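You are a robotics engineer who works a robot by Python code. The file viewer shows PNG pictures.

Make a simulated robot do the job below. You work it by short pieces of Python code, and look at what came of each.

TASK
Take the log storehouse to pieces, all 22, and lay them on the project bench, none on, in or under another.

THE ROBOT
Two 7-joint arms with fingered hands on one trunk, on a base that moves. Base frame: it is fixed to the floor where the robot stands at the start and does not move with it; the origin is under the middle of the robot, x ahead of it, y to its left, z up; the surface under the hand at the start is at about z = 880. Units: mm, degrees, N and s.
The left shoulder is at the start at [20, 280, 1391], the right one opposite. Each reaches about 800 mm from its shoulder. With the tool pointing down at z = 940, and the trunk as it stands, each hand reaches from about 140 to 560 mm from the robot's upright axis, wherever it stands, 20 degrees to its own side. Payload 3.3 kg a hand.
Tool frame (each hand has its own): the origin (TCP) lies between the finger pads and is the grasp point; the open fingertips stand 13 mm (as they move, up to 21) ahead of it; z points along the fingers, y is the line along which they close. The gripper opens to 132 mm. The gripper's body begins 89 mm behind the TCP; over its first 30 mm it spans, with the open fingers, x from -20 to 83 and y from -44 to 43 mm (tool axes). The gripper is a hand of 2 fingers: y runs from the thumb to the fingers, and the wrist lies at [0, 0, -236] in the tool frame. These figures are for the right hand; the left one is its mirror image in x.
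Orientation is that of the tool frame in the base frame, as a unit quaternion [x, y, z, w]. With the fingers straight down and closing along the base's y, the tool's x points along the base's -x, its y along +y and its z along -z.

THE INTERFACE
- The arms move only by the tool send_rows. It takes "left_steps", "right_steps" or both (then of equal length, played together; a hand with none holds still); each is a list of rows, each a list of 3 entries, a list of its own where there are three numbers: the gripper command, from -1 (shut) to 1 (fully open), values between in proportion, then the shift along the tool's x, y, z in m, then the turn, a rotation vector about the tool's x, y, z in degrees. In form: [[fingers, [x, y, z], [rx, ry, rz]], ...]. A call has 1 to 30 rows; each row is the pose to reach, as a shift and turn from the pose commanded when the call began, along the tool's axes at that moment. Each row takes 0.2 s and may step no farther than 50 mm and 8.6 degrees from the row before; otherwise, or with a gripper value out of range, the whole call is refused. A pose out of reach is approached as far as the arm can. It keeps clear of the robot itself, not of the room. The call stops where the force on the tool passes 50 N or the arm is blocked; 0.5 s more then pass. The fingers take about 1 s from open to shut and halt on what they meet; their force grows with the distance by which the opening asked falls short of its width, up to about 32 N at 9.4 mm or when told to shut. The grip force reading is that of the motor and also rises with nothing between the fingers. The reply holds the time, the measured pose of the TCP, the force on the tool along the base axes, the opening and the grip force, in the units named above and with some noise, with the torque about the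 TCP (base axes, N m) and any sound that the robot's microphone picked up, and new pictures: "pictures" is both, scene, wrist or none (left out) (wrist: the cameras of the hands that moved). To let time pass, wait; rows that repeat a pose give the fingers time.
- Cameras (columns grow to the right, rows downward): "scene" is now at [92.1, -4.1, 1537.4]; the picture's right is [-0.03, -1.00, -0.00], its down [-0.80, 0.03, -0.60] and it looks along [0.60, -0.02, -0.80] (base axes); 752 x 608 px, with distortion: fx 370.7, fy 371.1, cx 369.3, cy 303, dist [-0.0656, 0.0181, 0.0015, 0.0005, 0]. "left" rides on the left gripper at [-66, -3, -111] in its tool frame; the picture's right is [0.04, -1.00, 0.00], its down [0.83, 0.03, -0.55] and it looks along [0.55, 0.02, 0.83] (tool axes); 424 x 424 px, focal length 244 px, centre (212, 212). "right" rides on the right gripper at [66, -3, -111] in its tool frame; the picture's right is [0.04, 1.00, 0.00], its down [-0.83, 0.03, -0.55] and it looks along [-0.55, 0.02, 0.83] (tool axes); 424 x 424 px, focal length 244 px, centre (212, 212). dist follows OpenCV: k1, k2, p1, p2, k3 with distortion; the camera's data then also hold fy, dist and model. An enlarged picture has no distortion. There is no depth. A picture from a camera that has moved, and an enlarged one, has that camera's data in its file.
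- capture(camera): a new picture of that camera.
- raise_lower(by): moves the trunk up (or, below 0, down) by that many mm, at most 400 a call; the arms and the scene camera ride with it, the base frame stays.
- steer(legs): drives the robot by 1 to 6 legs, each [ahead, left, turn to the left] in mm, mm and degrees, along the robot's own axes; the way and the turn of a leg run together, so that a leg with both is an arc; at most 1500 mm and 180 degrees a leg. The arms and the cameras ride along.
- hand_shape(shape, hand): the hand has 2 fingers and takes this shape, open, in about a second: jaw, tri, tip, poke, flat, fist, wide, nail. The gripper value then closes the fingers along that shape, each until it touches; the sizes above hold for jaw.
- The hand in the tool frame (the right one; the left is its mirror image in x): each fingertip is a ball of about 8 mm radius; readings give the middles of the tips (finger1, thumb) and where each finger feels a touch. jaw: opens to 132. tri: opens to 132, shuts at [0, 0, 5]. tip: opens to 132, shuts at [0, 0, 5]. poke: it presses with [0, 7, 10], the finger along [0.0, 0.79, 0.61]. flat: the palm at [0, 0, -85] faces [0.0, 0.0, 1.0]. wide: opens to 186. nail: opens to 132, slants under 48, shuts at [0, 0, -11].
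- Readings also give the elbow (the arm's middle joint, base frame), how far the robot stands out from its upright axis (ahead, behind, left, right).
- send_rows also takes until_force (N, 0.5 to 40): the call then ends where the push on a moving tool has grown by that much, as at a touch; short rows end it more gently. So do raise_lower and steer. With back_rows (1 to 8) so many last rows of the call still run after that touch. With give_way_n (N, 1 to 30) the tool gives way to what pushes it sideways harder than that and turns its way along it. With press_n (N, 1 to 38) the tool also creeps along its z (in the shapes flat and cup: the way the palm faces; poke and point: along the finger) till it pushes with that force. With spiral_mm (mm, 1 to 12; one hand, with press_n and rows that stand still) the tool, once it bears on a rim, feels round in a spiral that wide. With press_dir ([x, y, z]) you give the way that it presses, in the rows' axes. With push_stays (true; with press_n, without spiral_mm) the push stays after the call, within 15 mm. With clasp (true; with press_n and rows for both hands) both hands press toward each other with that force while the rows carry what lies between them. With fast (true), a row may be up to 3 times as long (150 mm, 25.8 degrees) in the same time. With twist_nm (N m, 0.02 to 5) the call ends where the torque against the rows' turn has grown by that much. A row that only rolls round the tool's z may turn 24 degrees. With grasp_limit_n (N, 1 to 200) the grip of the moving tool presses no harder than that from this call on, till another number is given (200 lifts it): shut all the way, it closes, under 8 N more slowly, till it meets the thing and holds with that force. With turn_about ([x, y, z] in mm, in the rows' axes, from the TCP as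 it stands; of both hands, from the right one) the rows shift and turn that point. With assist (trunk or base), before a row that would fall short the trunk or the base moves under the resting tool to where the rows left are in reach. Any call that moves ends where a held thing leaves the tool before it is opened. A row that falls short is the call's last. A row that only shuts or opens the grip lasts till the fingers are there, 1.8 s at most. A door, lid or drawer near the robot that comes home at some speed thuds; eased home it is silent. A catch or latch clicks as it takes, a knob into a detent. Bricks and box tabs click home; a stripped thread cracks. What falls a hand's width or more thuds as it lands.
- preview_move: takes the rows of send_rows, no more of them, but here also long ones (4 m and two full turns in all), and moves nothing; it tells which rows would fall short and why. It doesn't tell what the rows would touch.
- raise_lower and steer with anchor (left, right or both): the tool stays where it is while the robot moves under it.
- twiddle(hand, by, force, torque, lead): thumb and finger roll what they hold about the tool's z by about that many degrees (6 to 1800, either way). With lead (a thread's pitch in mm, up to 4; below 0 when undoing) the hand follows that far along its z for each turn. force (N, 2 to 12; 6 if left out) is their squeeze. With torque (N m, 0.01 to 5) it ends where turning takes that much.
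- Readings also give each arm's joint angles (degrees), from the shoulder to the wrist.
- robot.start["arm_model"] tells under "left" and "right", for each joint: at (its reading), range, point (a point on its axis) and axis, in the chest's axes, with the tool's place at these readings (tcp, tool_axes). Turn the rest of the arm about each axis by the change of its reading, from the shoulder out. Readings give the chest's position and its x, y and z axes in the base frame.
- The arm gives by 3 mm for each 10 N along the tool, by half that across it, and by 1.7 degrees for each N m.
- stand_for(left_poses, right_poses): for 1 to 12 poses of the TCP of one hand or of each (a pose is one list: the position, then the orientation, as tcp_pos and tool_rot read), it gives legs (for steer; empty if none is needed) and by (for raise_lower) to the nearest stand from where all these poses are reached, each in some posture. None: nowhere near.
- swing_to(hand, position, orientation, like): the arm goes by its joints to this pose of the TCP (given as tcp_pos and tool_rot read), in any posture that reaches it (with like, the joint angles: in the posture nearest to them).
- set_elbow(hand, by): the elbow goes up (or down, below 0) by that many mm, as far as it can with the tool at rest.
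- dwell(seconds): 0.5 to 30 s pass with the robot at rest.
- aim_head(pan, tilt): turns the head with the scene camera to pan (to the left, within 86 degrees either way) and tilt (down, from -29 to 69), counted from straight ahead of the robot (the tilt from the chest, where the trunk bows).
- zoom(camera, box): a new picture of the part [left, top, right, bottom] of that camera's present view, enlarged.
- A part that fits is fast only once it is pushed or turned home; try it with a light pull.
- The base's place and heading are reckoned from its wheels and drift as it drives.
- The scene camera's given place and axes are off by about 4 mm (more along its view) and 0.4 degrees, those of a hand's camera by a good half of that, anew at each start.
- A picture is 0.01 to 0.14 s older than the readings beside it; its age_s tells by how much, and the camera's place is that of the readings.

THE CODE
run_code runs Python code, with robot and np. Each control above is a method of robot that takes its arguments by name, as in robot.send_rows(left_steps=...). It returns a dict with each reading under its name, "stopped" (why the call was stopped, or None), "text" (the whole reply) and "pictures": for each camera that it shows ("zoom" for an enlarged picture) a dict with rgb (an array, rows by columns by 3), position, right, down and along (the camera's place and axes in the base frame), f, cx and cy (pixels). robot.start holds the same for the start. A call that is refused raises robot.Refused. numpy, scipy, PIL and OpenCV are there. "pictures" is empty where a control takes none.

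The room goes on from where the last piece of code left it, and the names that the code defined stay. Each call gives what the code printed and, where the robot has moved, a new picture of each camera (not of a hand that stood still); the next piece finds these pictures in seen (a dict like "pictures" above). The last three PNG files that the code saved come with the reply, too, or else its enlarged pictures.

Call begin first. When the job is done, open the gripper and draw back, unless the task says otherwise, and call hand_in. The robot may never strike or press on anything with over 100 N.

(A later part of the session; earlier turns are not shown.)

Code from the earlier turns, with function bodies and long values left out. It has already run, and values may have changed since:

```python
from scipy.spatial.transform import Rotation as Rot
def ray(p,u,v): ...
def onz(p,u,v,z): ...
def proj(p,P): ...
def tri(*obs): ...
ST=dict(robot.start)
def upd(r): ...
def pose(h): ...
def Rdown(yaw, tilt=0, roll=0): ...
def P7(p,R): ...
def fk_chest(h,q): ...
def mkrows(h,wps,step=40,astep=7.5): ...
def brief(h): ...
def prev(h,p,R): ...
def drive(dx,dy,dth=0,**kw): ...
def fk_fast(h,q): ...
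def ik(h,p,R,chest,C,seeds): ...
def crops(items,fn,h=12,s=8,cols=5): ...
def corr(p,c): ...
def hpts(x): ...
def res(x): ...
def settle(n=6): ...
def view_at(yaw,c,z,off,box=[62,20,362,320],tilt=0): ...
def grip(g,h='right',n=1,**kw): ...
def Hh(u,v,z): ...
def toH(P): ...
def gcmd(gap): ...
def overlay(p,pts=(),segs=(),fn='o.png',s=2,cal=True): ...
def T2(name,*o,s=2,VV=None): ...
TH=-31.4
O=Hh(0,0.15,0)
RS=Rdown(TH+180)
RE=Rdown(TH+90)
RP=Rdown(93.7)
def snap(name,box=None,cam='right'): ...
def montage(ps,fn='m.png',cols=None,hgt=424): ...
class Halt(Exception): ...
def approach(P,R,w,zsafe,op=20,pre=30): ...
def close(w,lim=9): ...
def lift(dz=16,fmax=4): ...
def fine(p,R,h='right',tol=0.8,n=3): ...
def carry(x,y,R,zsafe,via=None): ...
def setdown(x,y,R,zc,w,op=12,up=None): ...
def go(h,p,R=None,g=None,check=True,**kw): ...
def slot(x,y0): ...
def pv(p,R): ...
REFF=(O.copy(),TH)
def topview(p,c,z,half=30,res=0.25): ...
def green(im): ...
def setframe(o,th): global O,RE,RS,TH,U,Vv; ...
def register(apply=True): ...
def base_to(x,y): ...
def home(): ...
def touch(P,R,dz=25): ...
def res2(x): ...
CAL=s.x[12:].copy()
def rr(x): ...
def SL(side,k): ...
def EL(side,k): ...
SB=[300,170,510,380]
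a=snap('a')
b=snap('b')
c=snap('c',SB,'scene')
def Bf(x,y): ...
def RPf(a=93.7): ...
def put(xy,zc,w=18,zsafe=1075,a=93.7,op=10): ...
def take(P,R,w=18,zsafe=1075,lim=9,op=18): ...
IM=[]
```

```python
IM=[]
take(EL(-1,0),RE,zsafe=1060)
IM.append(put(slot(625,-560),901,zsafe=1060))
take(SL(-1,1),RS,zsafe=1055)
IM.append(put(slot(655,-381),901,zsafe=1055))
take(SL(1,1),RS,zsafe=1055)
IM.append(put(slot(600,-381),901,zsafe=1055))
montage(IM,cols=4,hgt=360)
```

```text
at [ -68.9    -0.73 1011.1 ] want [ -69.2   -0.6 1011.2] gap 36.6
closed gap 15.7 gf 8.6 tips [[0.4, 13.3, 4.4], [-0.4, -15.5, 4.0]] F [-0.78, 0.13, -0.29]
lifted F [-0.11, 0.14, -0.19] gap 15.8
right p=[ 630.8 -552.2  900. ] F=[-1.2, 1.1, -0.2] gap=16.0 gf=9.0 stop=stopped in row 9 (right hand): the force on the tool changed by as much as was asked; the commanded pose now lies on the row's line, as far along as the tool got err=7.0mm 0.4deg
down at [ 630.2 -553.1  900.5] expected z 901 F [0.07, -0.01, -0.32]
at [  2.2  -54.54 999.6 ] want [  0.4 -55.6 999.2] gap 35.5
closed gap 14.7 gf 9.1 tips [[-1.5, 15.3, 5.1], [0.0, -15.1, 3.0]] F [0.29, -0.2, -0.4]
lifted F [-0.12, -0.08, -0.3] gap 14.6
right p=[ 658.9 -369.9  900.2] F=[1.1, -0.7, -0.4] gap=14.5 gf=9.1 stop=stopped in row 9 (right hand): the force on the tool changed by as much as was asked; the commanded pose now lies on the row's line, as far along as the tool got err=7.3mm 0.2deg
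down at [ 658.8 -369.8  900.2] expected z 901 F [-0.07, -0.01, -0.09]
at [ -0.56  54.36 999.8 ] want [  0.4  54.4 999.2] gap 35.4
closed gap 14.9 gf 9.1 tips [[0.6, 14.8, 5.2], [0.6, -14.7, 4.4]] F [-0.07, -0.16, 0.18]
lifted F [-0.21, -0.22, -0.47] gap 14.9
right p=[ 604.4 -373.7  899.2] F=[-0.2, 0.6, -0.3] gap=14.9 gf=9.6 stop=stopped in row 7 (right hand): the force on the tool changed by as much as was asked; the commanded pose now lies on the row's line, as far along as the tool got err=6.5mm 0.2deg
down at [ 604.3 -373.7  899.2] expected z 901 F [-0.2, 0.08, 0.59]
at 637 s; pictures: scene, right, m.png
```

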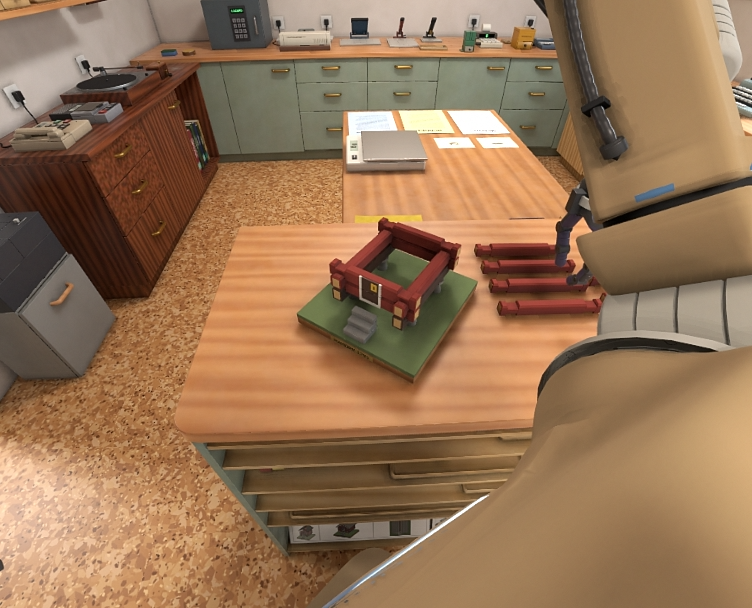

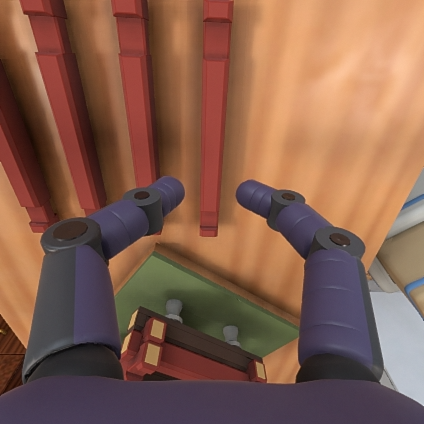

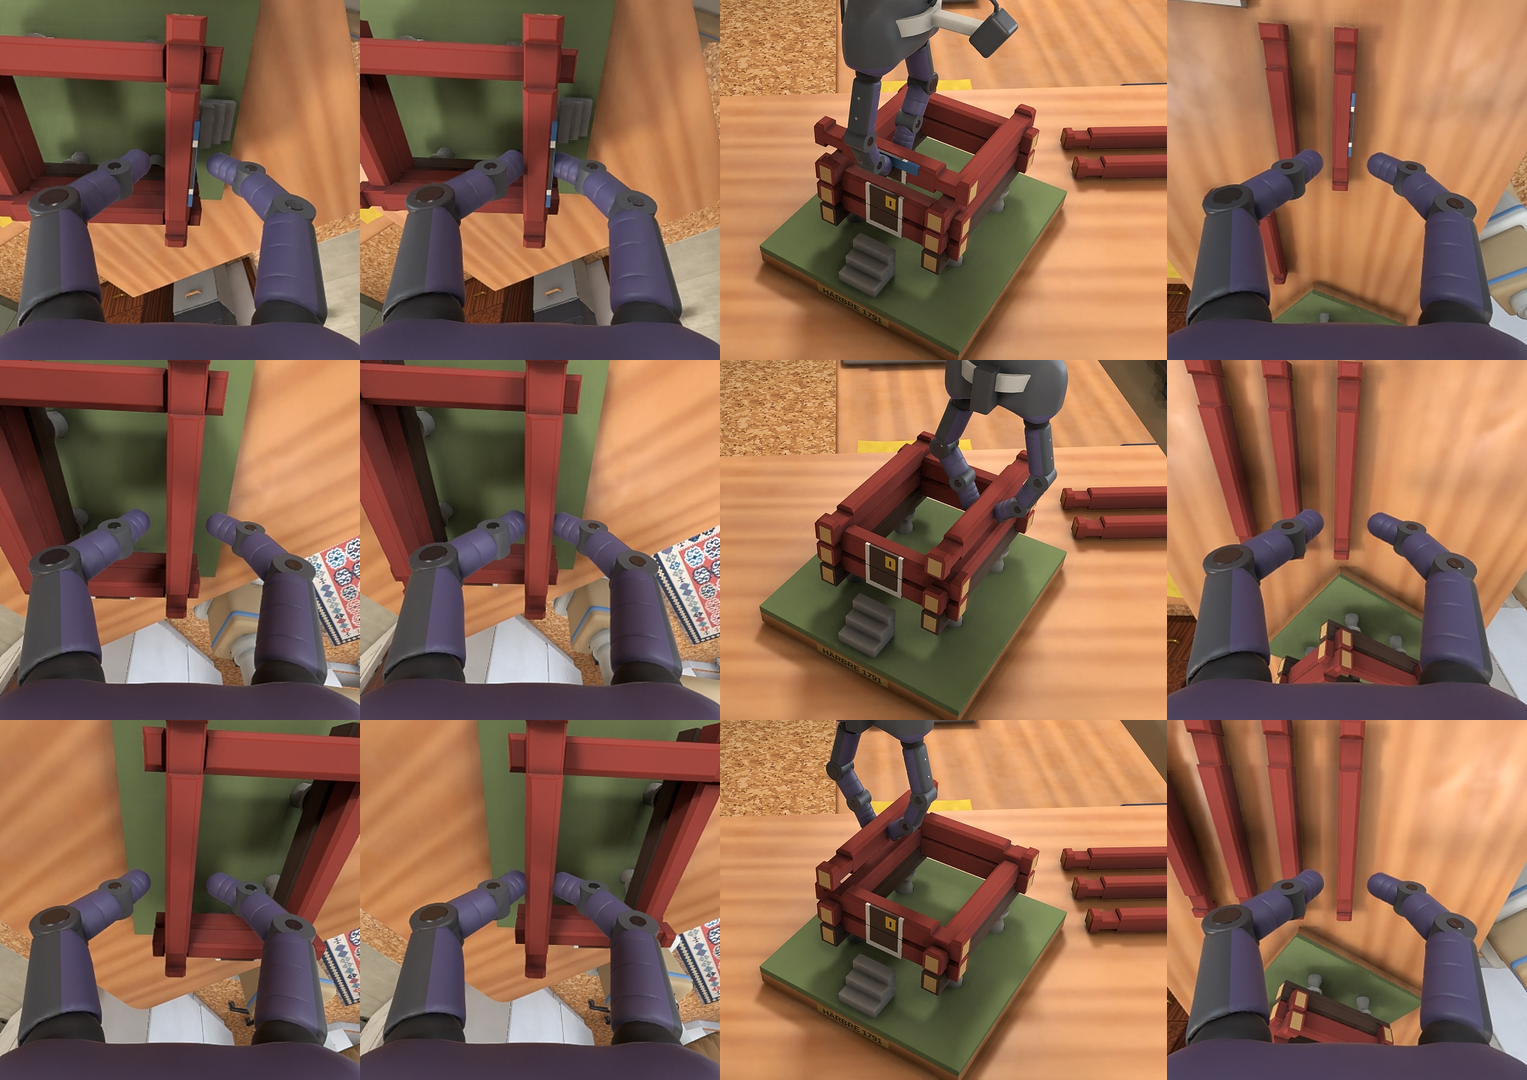

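```python
IM=[]
take(EL(1,1),RE,zsafe=1040)
IM.append(put(slot(570,-562),901,zsafe=1040))
take(EL(-1,1),RE,zsafe=1040)
IM.append(put(slot(515,-562),901,zsafe=1040))
take(SL(-1,2),RS,zsafe=1030)
IM.append(put(slot(545,-381),901,zsafe=1030))
take(SL(1,2),RS,zsafe=1030)
print(pv((*Bf(*slot(490,-381)),900),RPf()), pv((*Bf(*slot(490,-381)),1020),RPf()))
montage(IM,cols=4,hgt=330)
```

```text
at [ 69.75  -0.27 987.5 ] want [ 70.   -0.6 987.2] gap 36.6
closed gap 15.6 gf 9.1 tips [[-0.6, 13.9, 4.9], [0.6, -15.8, 3.9]] F [-0.03, 0.11, 0.01]
lifted F [-0.04, -0.05, -0.42] gap 15.6
right p=[ 575.9 -559.9  900. ] F=[0.9, 0.2, 0.8] gap=15.9 gf=9.3 stop=stopped in row 8 (right hand): the force on the tool changed by as much as was asked; the commanded pose now lies on the row's line, as far along as the tool got err=7.1mm 0.2deg
down at [ 575.9 -559.9  900. ] expected z 901 F [0.52, -0.02, 0.45]
at [-69.97  -0.32 987.6 ] want [-69.2  -0.6 987.2] gap 34.7
closed gap 12.4 gf 8.9 tips [[0.2, 16.4, 5.0], [0.3, -13.0, 4.9]] F [0.28, -0.25, 0.0]
lifted F [0.1, -0.07, -0.21] gap 12.4
right p=[ 521.5 -563.1  900.5] F=[0.0, -0.1, 0.2] gap=13.1 gf=9.5 stop=stopped in row 10 (right hand): the force on the tool changed by as much as was asked; the commanded pose now lies on the row's line, as far along as the tool got err=7.6mm 0.3deg
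down at [ 521.5 -563.1  900.5] expected z 901 F [-0.05, -0.07, -0.24]
at [  0.71 -56.13 974.7 ] want [  0.4 -55.6 975.2] gap 37.1
closed gap 14.5 gf 8.4 tips [[0.2, 15.0, 5.8], [-0.2, -15.2, 3.3]] F [0.01, -0.19, 0.03]
lifted F [0.03, 0.04, -0.42] gap 14.5
right p=[ 549.1 -379.2  900.5] F=[-0.2, 0.0, 1.2] gap=14.6 gf=9.0 stop=stopped in row 9 (right hand): the force on the tool changed by as much as was asked; the commanded pose now lies on the row's line, as far along as the tool got err=7.5mm 0.3deg
down at [ 548.7 -379.2  900.3] expected z 901 F [0.4, 0.18, 1.13]
at [  0.44  56.   975.2 ] want [  0.4  54.4 975.2] gap 36.5
closed gap 15.5 gf 9.1 tips [[-1.2, 14.3, 4.7], [0.0, -15.1, 4.3]] F [-0.07, 0.22, -0.26]
lifted F [-0.06, -0.04, -0.39] gap 15.5
ok ok
at 796 s; pictures: scene, right, m.png
```

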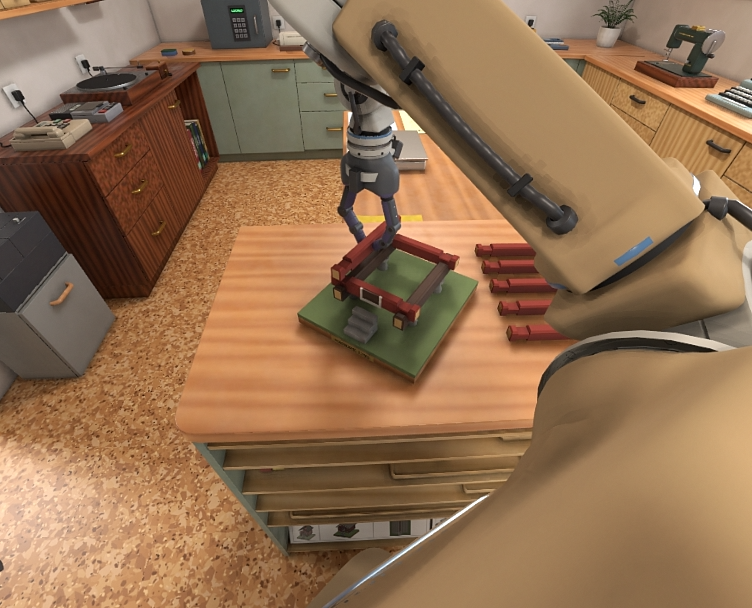

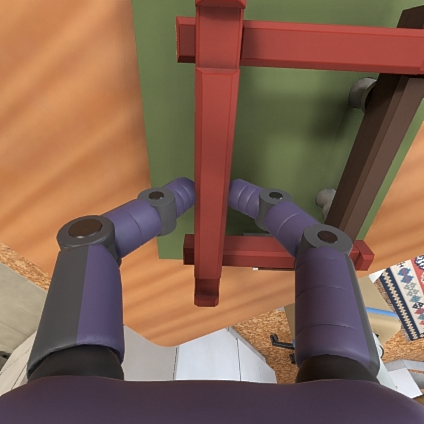

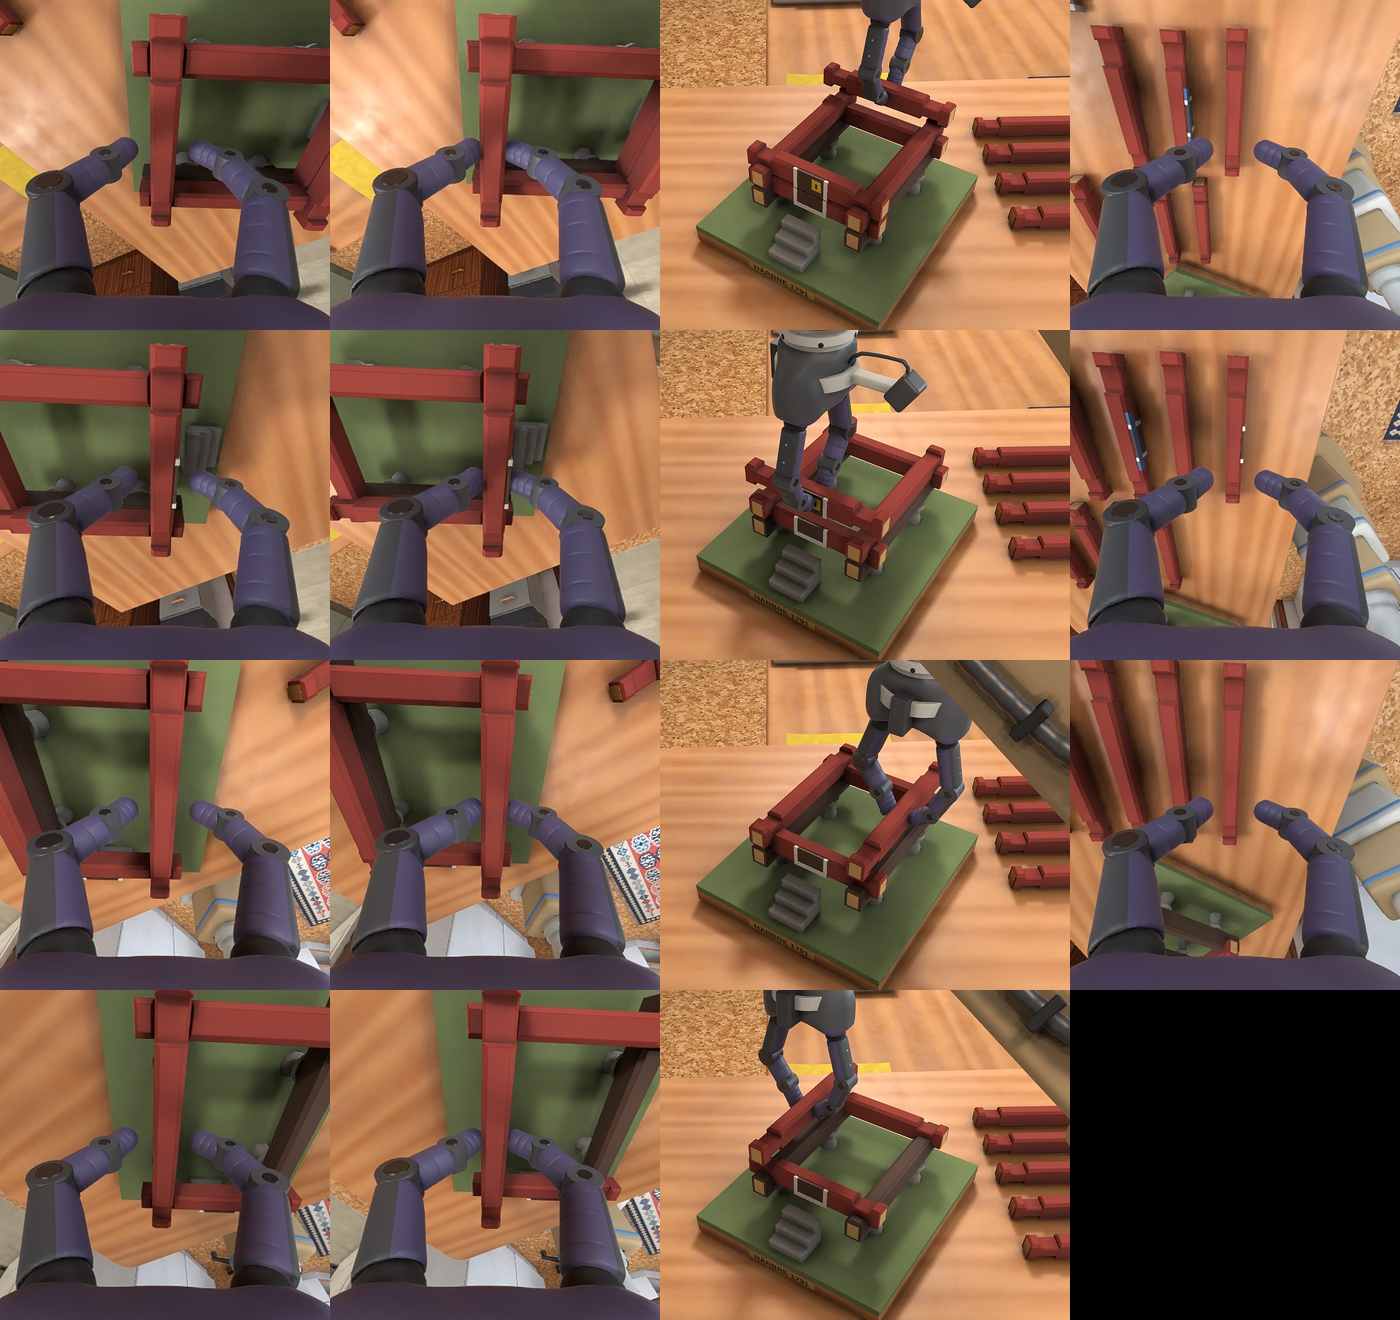

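```python
IM=[]
IM.append(put(slot(490,-381),901,zsafe=1020))
take(EL(-1,2),RE,zsafe=1020)
IM.append(put(slot(460,-562),901,zsafe=1020))
take(EL(1,2),RE,zsafe=1020)
q=Hh(170,22,0); print(q)
carry(q[0],q[1],RE,1010); setdown(q[0],q[1],RE,901,18,op=10,up=110); IM.append(snap('d'))
IM.append(snap('c',[290,190,600,400],'scene'))
montage(IM,cols=4,hgt=330)
```

```text
right p=[ 494.  -383.   900.9] F=[-0.1, 0.1, -0.1] gap=15.7 gf=8.9 stop=stopped in row 10 (right hand): the force on the tool changed by as much as was asked; the commanded pose now lies on the row's line, as far along as the tool got err=8.0mm 0.1deg
down at [ 494.  -383.1  900.9] expected z 901 F [-0.16, 0.1, -0.08]
at [-68.75  -0.41 963.4 ] want [-69.2  -0.6 963.2] gap 37.3
closed gap 15.2 gf 9.1 tips [[0.4, 15.5, 5.1], [-0.2, -15.1, 4.3]] F [0.01, -0.1, -0.29]
lifted F [-0.13, -0.29, -0.44] gap 14.8
right p=[ 466.8 -565.4  900. ] F=[-0.3, -0.3, -0.9] gap=14.5 gf=9.7 stop=stopped in row 8 (right hand): the force on the tool changed by as much as was asked; the commanded pose now lies on the row's line, as far along as the tool got err=7.3mm 0.2deg
down at [ 466.9 -565.4  900. ] expected z 901 F [-0.09, -0.02, -0.23]
at [ 71.28  -1.46 962.3 ] want [ 70.   -0.6 963.2] gap 36.9
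closed gap 16.7 gf 9.0 tips [[0.1, 15.3, 5.0], [0.2, -15.7, 4.2]] F [-0.13, -0.15, 0.37]
lifted F [0.19, -0.22, -0.29] gap 16.7
[ 773.04 -173.01    0.  ]
right p=[ 772.  -172.8  900.4] F=[-0.6, 0.4, 0.4] gap=14.4 gf=8.2 stop=stopped in row 7 (right hand): the force on the tool changed by as much as was asked; the commanded pose now lies on the row's line, as far along as the tool got err=7.5mm 0.4deg
down at [ 772.1 -172.7  900.4] expected z 901 F [-0.46, 0.05, 0.68]
at 899 s; pictures: scene, right, m.png
```

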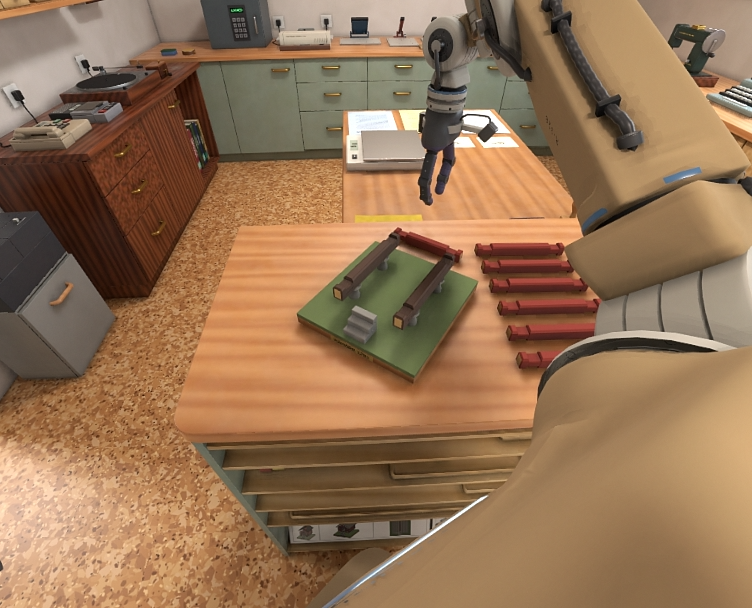

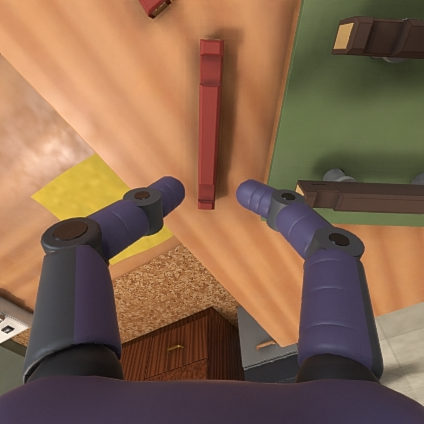

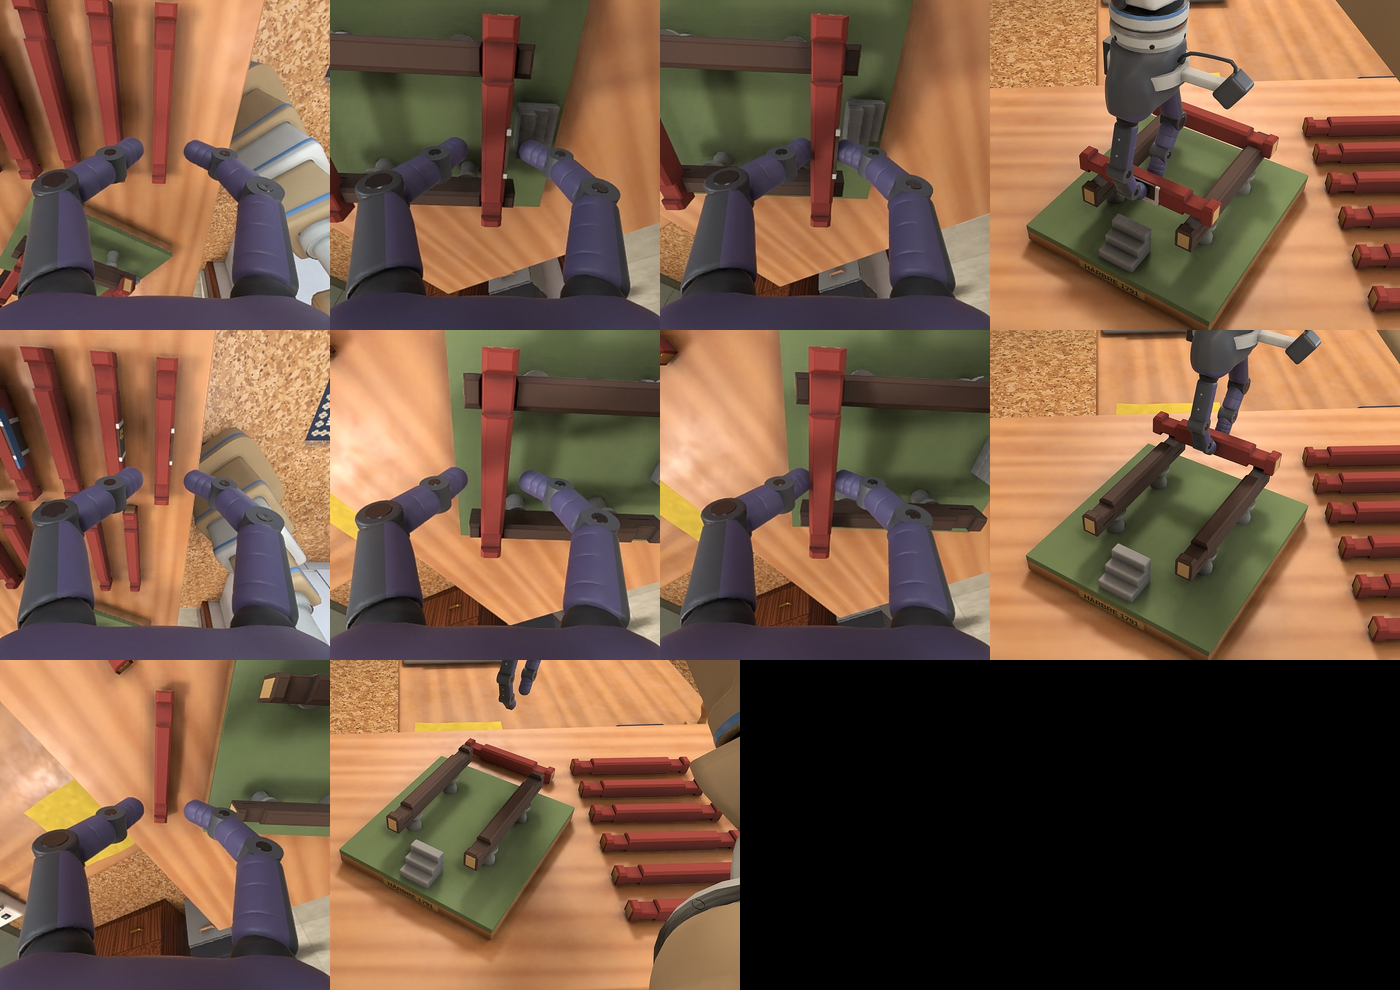

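```python
go('right',(640,-260,1060),RE,quiet=True,step=25)
b=ST['robot x, y, heading']
r=drive(-14,175)
robot.capture(camera='left')
grip(1)
W=[view_at(TH+90,O,1040,60,box=[42,0,382,340]),view_at(TH+180,O,1040,45,box=[42,0,382,340])]
for i,p in enumerate(W): overlay(p,[Hh(u,v,904.4) for u in(-131.3,108) for v in(-109.5,109)],[(Hh(-89,v,954),Hh(89,v,954)) for v in(-55.6,54.4)],fn=f'o{i}.png')
```

```text
base [35.5, 77.3, 47.4] None
1 [ 585.3 -154.4 1041.7]
right p=[ 656.6 -130.5 1037. ] F=[0.5, -0.8, -0.5] gap=131.1 gf=0.0 stop=None err=4.5mm 0.6deg
1 [ 656.1 -130.7 1039.2]
at 912 s; pictures: scene, right, left, o0.png, o1.png
```

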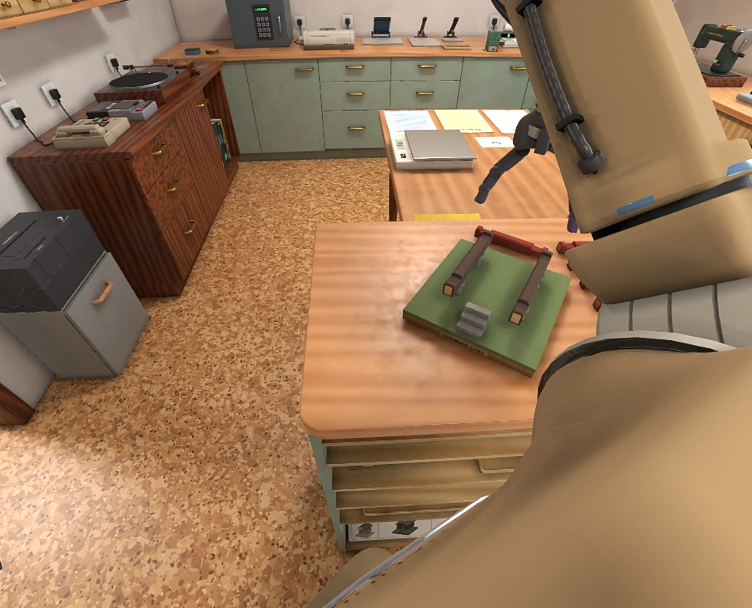

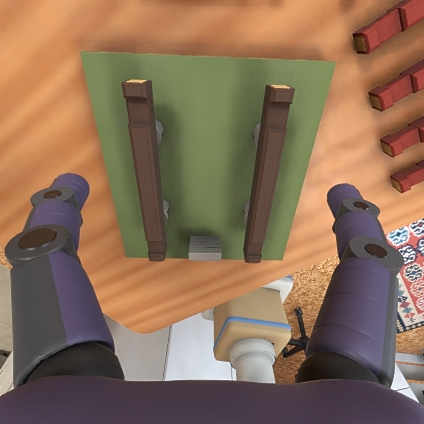

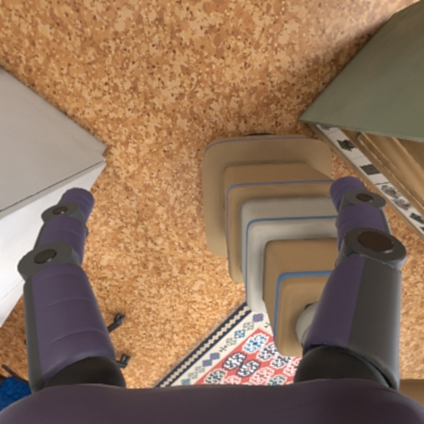

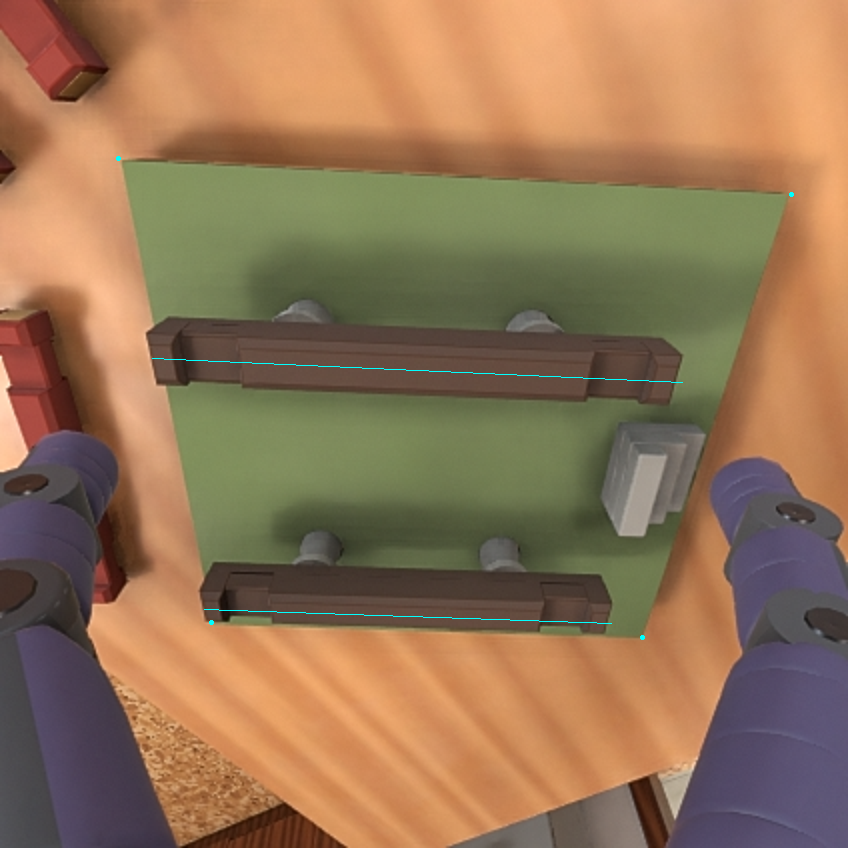

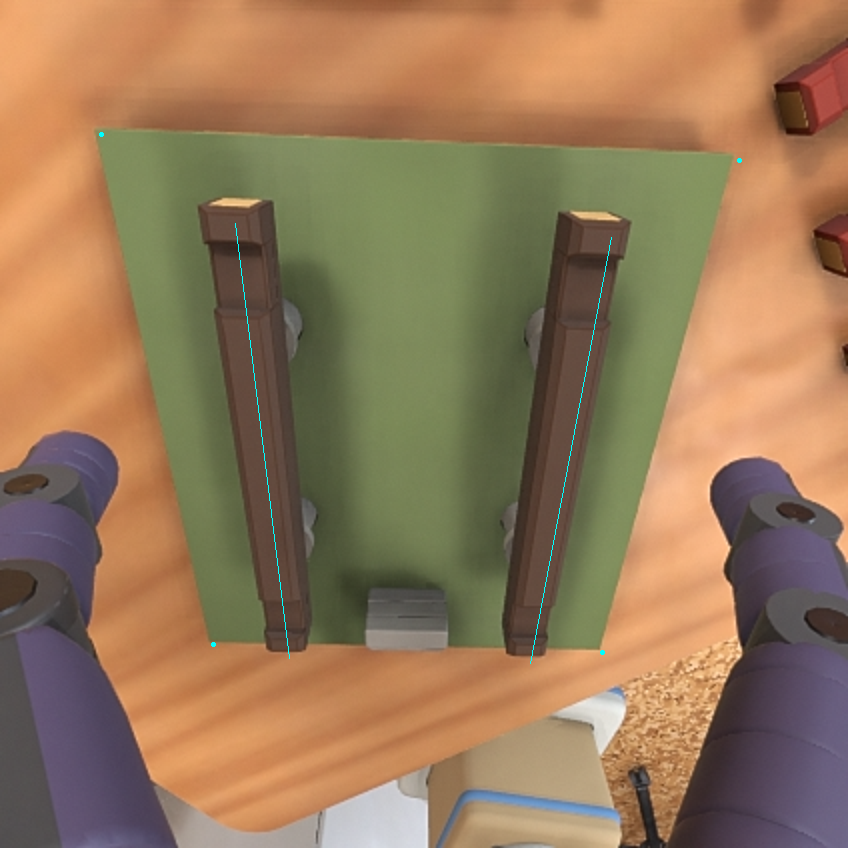

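```python
Wc=[corr(p,CAL) for p in W]
def fitframe(items):
    A=np.array([a for a,_ in items],float);B=np.array([b[:2] for _,b in items])
    a=A-A.mean(0);b=B-B.mean(0); th=np.arctan2((a[:,0]*b[:,1]-a[:,1]*b[:,0]).sum(),(a*b).sum())
    M=np.array([[np.cos(th),-np.sin(th)],[np.sin(th),np.cos(th)]]); o=np.r_[B.mean(0)-M@A.mean(0),0]
    print('shift',(o-O)[:2],'turn',np.degrees(th)-TH,'res',(a@M.T-b).ravel()); setframe(o,np.degrees(th))
g=lambda i,u,v,z=904.4: onz(Wc[i],u/2,v/2,z)
fitframe([((108,-109.3),g(0,120,159)),((-131.3,-109.3),g(0,786,194)),((-131.3,109.3),g(0,642,638)),((108,109.3),g(1,98,128)),((108,-109.3),g(1,733,153)),((-131.3,-109.3),g(1,602,650)),((-131.3,109.3),g(1,213,643))])
for n,i,u,v in [('Lb',1,240,316),('Lf',1,281,600),('Rb',1,585,328),('Rf',1,534,605),('Rb0',0,241,366),('Rf0',0,588,383),('Lb0',0,272,612),('Lf0',0,541,620)]: print(n,toH(g(i,u,v,954)))
T2('stair top FR',(0,665,454),(1,447,648)); T2('stair top BR',(0,638,453),(1,447,629)); T2('stair top FL',(0,646,535),(1,367,648)); T2('stair top BL',(0,620,535),(1,367,628)); T2('stair bot BR',(0,620,423),(1,444,590))
S=seen['scene']; print([onz(S,u,v,881) for u,v in [(317,225),(303,380),(301,410),(330,431),(480,422),(450,220)]])
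```

```text
shift [ 1.42 -0.12] turn 0.17911794230073141 res [ 2.18 -0.21 -0.28  0.55  0.72 -0.47 -0.5   0.76 -1.32 -1.23 -0.48  0.2  -0.32  0.41]
Lb [ 61.7   55.84 954.  ]
Lf [-55.27  54.63 954.  ]
Rb [ 61.26 -53.4  954.  ]
Rf [-55.27 -52.66 954.  ]
Rb0 [ 58.5  -55.27 954.  ]
Rf0 [-58.53 -54.38 954.  ]
Lb0 [ 58.66  53.88 954.  ]
Lf0 [-58.78  53.56 954.  ]
stair top FR [-101.3   -18.93  934.04] [0.3, 0.3]
stair top BR [-90.89 -18.24 932.01] [0.0, 0.0]
stair top FL [-103.63   20.84  933.04] [0.1, 0.1]
stair top BL [-91.88  21.12 932.2 ] [0.8, 0.8]
stair bot BR [-91.88 -17.81 901.4 ] [0.1, 0.1]
[array([840.24, 246.11, 881.  ]), array([433.58, 207.64, 881.  ]), array([384.98, 202.28, 881.  ]), array([356.37, 158.47, 881.  ]), array([377.83, -43.32, 881.  ]), array([875.78, -56.51, 881.  ])]
at 912 s; pictures: none, as the robot has not moved
```

```python
for p in [(745,100),(690,108),(620,140),(560,150),(500,140),(440,130),(470,60),(430,0)]: print(p,pv((*p,900),RP),pv((*p,980),RP))
SB=[385,200,595,410]
IM=[]
take(Hh(0,54.5,951),RS,zsafe=1010)
IM.append(snap('c',[430,240,530,340],'scene')); montage(IM,cols=4)
```

```text
(745, 100) ok ok
(690, 108) ok ok
(620, 140) ok ok
(560, 150) ok ok
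(500, 140) (row 1: the arm would meet the robot's body; short by 37.0 mm and 6.0 degrees; another posture of the arm reaches the last pose; with assist the robot looks for a pl (row 1: the arm would meet the robot's body; short by 23.0 mm and 4.0 degrees; another posture of the arm reaches the last pose; with assist the robot looks for a pl
(440, 130) (row 1: the arm would meet the robot's body; short by 74.0 mm and 11.0 degrees; another posture of the arm reaches the last pose; with assist the robot looks for a p (row 1: the arm would meet the robot's body; short by 61.0 mm and 10.0 degrees; another posture of the arm reaches the last pose; with assist the robot looks for a p
(470, 60) ok ok
(430, 0) (row 1: joint 4 at its end (1 is at the shoulder); short by 71.0 mm and 13.0 degrees; the last pose is in reach with the trunk moved by 100.0 mm; with assist the rob (row 1: joint 1, 3, 4 at its end (1 is at the shoulder); short by 58.0 mm and 12.0 degrees; the last pose is in reach with the trunk moved by -150.0 mm; with assist 
at [  0.04  53.   950.1 ] want [  0.   54.5 951. ] gap 35.8
closed gap 14.3 gf 9.0 tips [[0.4, 15.6, 5.6], [-0.2, -15.3, 4.6]] F [-0.16, -0.23, -0.06]
lifted F [0.08, 0.2, -0.43] gap 14.3
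at 934 s; pictures: scene, right, m.png
```

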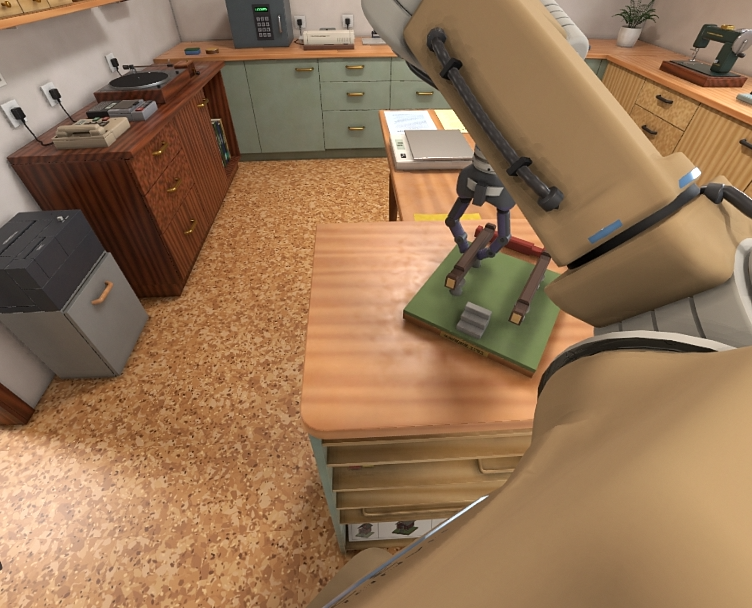

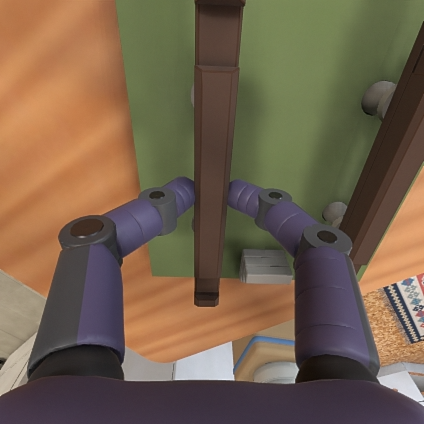

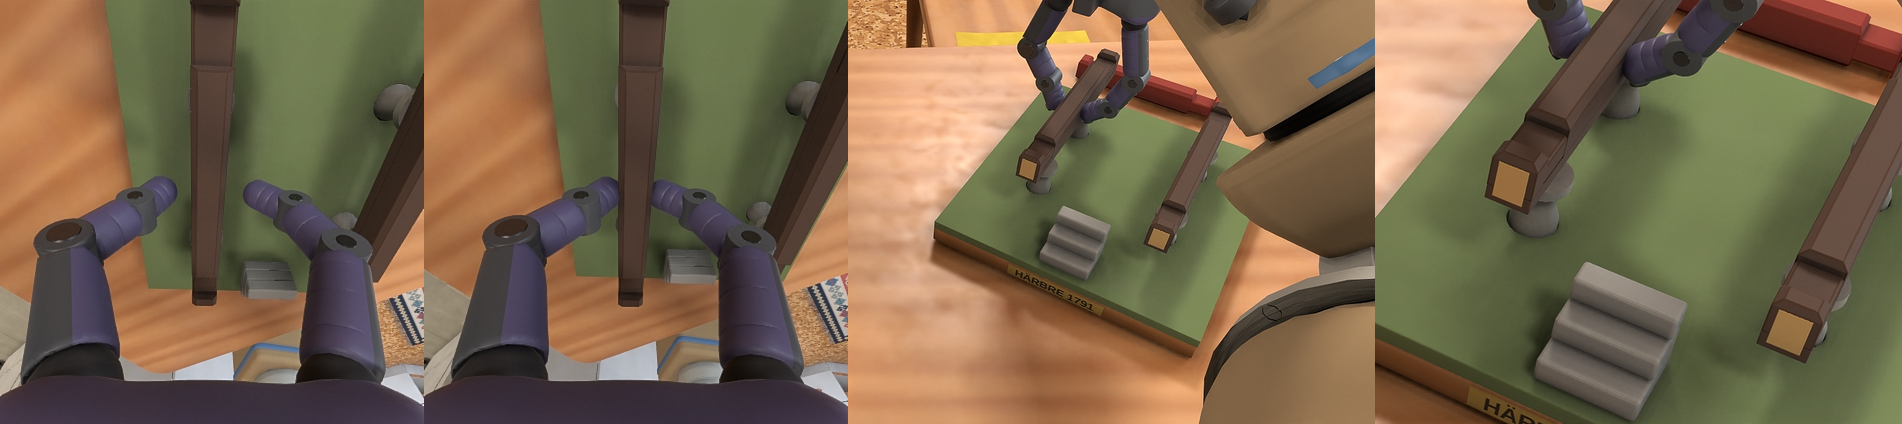

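```python
IM=[]
def put2(x,y,R,zc,w=18,zsafe=1010,op=10):
    carry(x,y,R,zsafe); setdown(x,y,R,zc,w,op=op,up=80); return snap('d')
IM.append(put2(748,102,Rdown(94.5),901))
take(Hh(0,-54,951),RS,zsafe=1010)
IM.append(put2(692,106,Rdown(94.5),901))
montage(IM,cols=5,hgt=330)
grip(1)
W=[view_at(TH+180,O,1000,30,box=[42,0,382,340]),view_at(TH+90,O,1000,30,box=[42,0,382,340])]
for i,p in enumerate(W): overlay(p,[Hh(u,v,904.4) for u in(-131.3,108) for v in(-109.3,109.3)],fn=f'o{i}.png')
```

```text
Traceback (most recent call last):
  File "code53", line 5, in <module>
    IM.append(put2(748,102,Rdown(94.5),901))
              ~~~~^^^^^^^^^^^^^^^^^^^^^^^^^
  File "code53", line 4, in put2
    carry(x,y,R,zsafe); setdown(x,y,R,zc,w,op=op,up=80); return snap('d')
    ~~~~~^^^^^^^^^^^^^
  File "code34", line 15, in carry
    r=go('right',[q[0],q[1],zsafe],R,quiet=True,step=25,astep=5)
  File "code35", line 8, in go
    if 'every row is in reach' not in t: raise Halt(t)
                                         ^^^^^^^^^^^^^
Halt: right hand would fall short: row 1 (row 1: joint 3 at its end (1 is at the shoulder); short by 8.0 mm and 2.0 degrees; another posture of the arm reaches the last pose; with assist the robot looks for a place from which the rows are in reach)
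right fingertips at the last pose, as now bent (base frame): [[733.0, 102.0, 1005.0], [763.0, 104.0, 1005.0]]
at 935 s; pictures: scene, right
```

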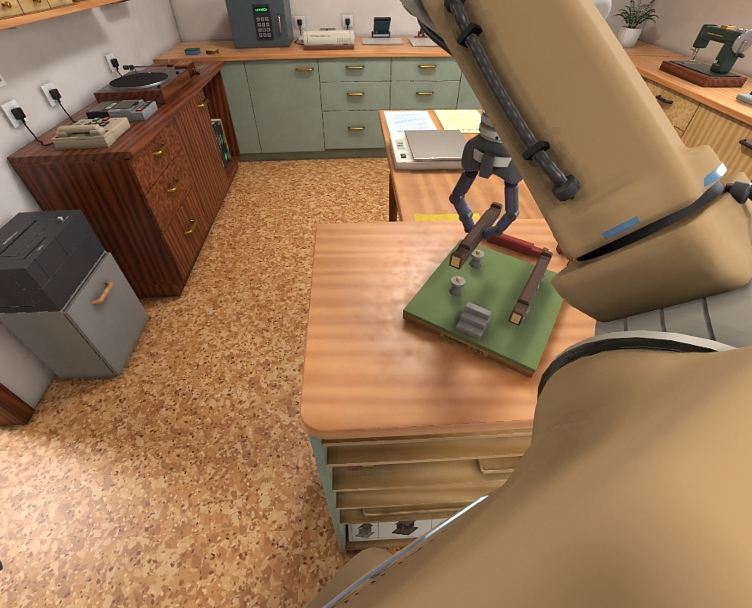

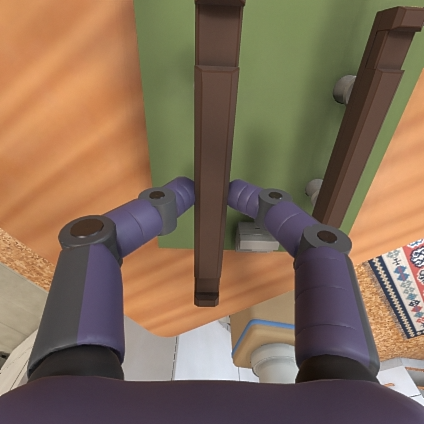

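```python
for p in [Hh(35,215,0),Hh(45,160,0),Hh(30,210,0)]: print(p,pv((p[0],p[1],900),RS),pv((p[0],p[1],990),RS))
for p in [(735,95),(725,100),(675,105)]: print(p,pv((*p,900),Rdown(94.5)),pv((*p,990),Rdown(94.5)))
print(ST['right_joint angles'])
```

```text
[756.59  62.2    0.  ] ok ok
[737.23   9.76   0.  ] ok ok
[749.75  60.44   0.  ] ok ok
(735, 95) ok ok
(725, 100) ok ok
(675, 105) ok ok
[127.6, 5.0, 102.0, 99.8, 67.8, 32.4, -29.2]
at 935 s; pictures: scene
```

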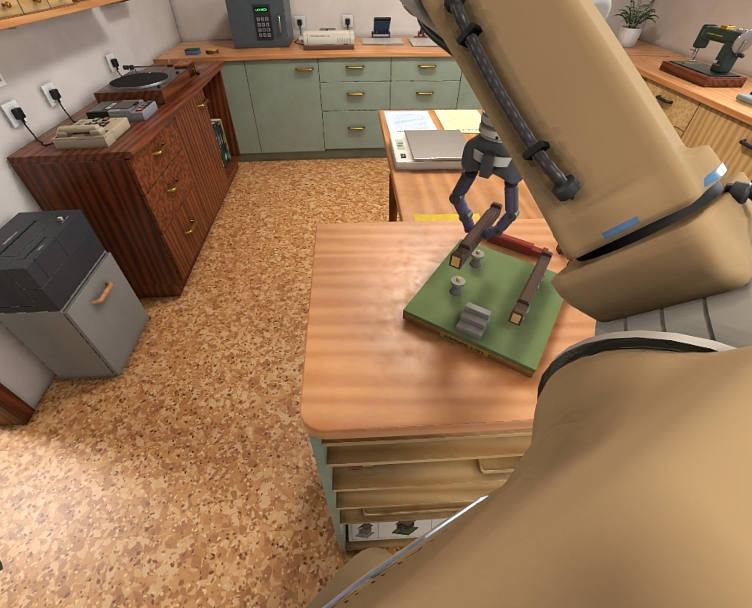

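```python
IM=[]
q=Hh(35,215,0); IM.append(put2(q[0],q[1],RS,901,zsafe=995))
take(Hh(0,-54,951),RS,zsafe=1000)
q=Hh(42,160,0); IM.append(put2(q[0],q[1],RS,901,zsafe=1000))
montage(IM,cols=5,hgt=330)
grip(1)
W=[view_at(TH+180,O,1000,30,box=[42,0,382,340]),view_at(TH+90,O,1000,30,box=[42,0,382,340])]
for i,p in enumerate(W): overlay(p,[Hh(u,v,904.4) for u in(-131.3,108) for v in(-109.3,109.3)],fn=f'o{i}.png')
```

```text
right p=[757.3  62.1 900.1] F=[-0.7, 0.4, 0.1] gap=13.8 gf=9.0 stop=stopped in row 8 (right hand): the force on the tool changed by as much as was asked; the commanded pose now lies on the row's line, as far along as the tool got err=7.1mm 0.4deg
down at [757.4  62.  900.2] expected z 901 F [0.03, 0.1, -0.27]
right p=[ 589.3 -146.5  981. ] F=[-0.5, -0.1, 0.4] gap=35.2 gf=0.0 stop=None err=5.1mm 0.1deg
at [ -0.03 -54.24 950.5 ] want [ -0. -54. 951.] gap 35.2
closed gap 14.4 gf 8.8 tips [[-0.3, 15.5, 4.8], [1.0, -14.7, 4.1]] F [0.13, -0.36, 0.06]
lifted F [0.18, 0.18, -0.38] gap 14.4
right p=[735.   10.7 900.1] F=[-0.9, 0.1, 0.4] gap=14.5 gf=8.9 stop=stopped in row 7 (right hand): the force on the tool changed by as much as was asked; the commanded pose now lies on the row's line, as far along as the tool got err=7.1mm 0.1deg
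down at [735.   10.8 900.1] expected z 901 F [-0.18, -0.14, 0.3]
1 [ 642.8 -121.8 1000.4]
1 [ 601.1 -129.6  998.1]
at 997 s; pictures: scene, right, m.png, o0.png, o1.png
```

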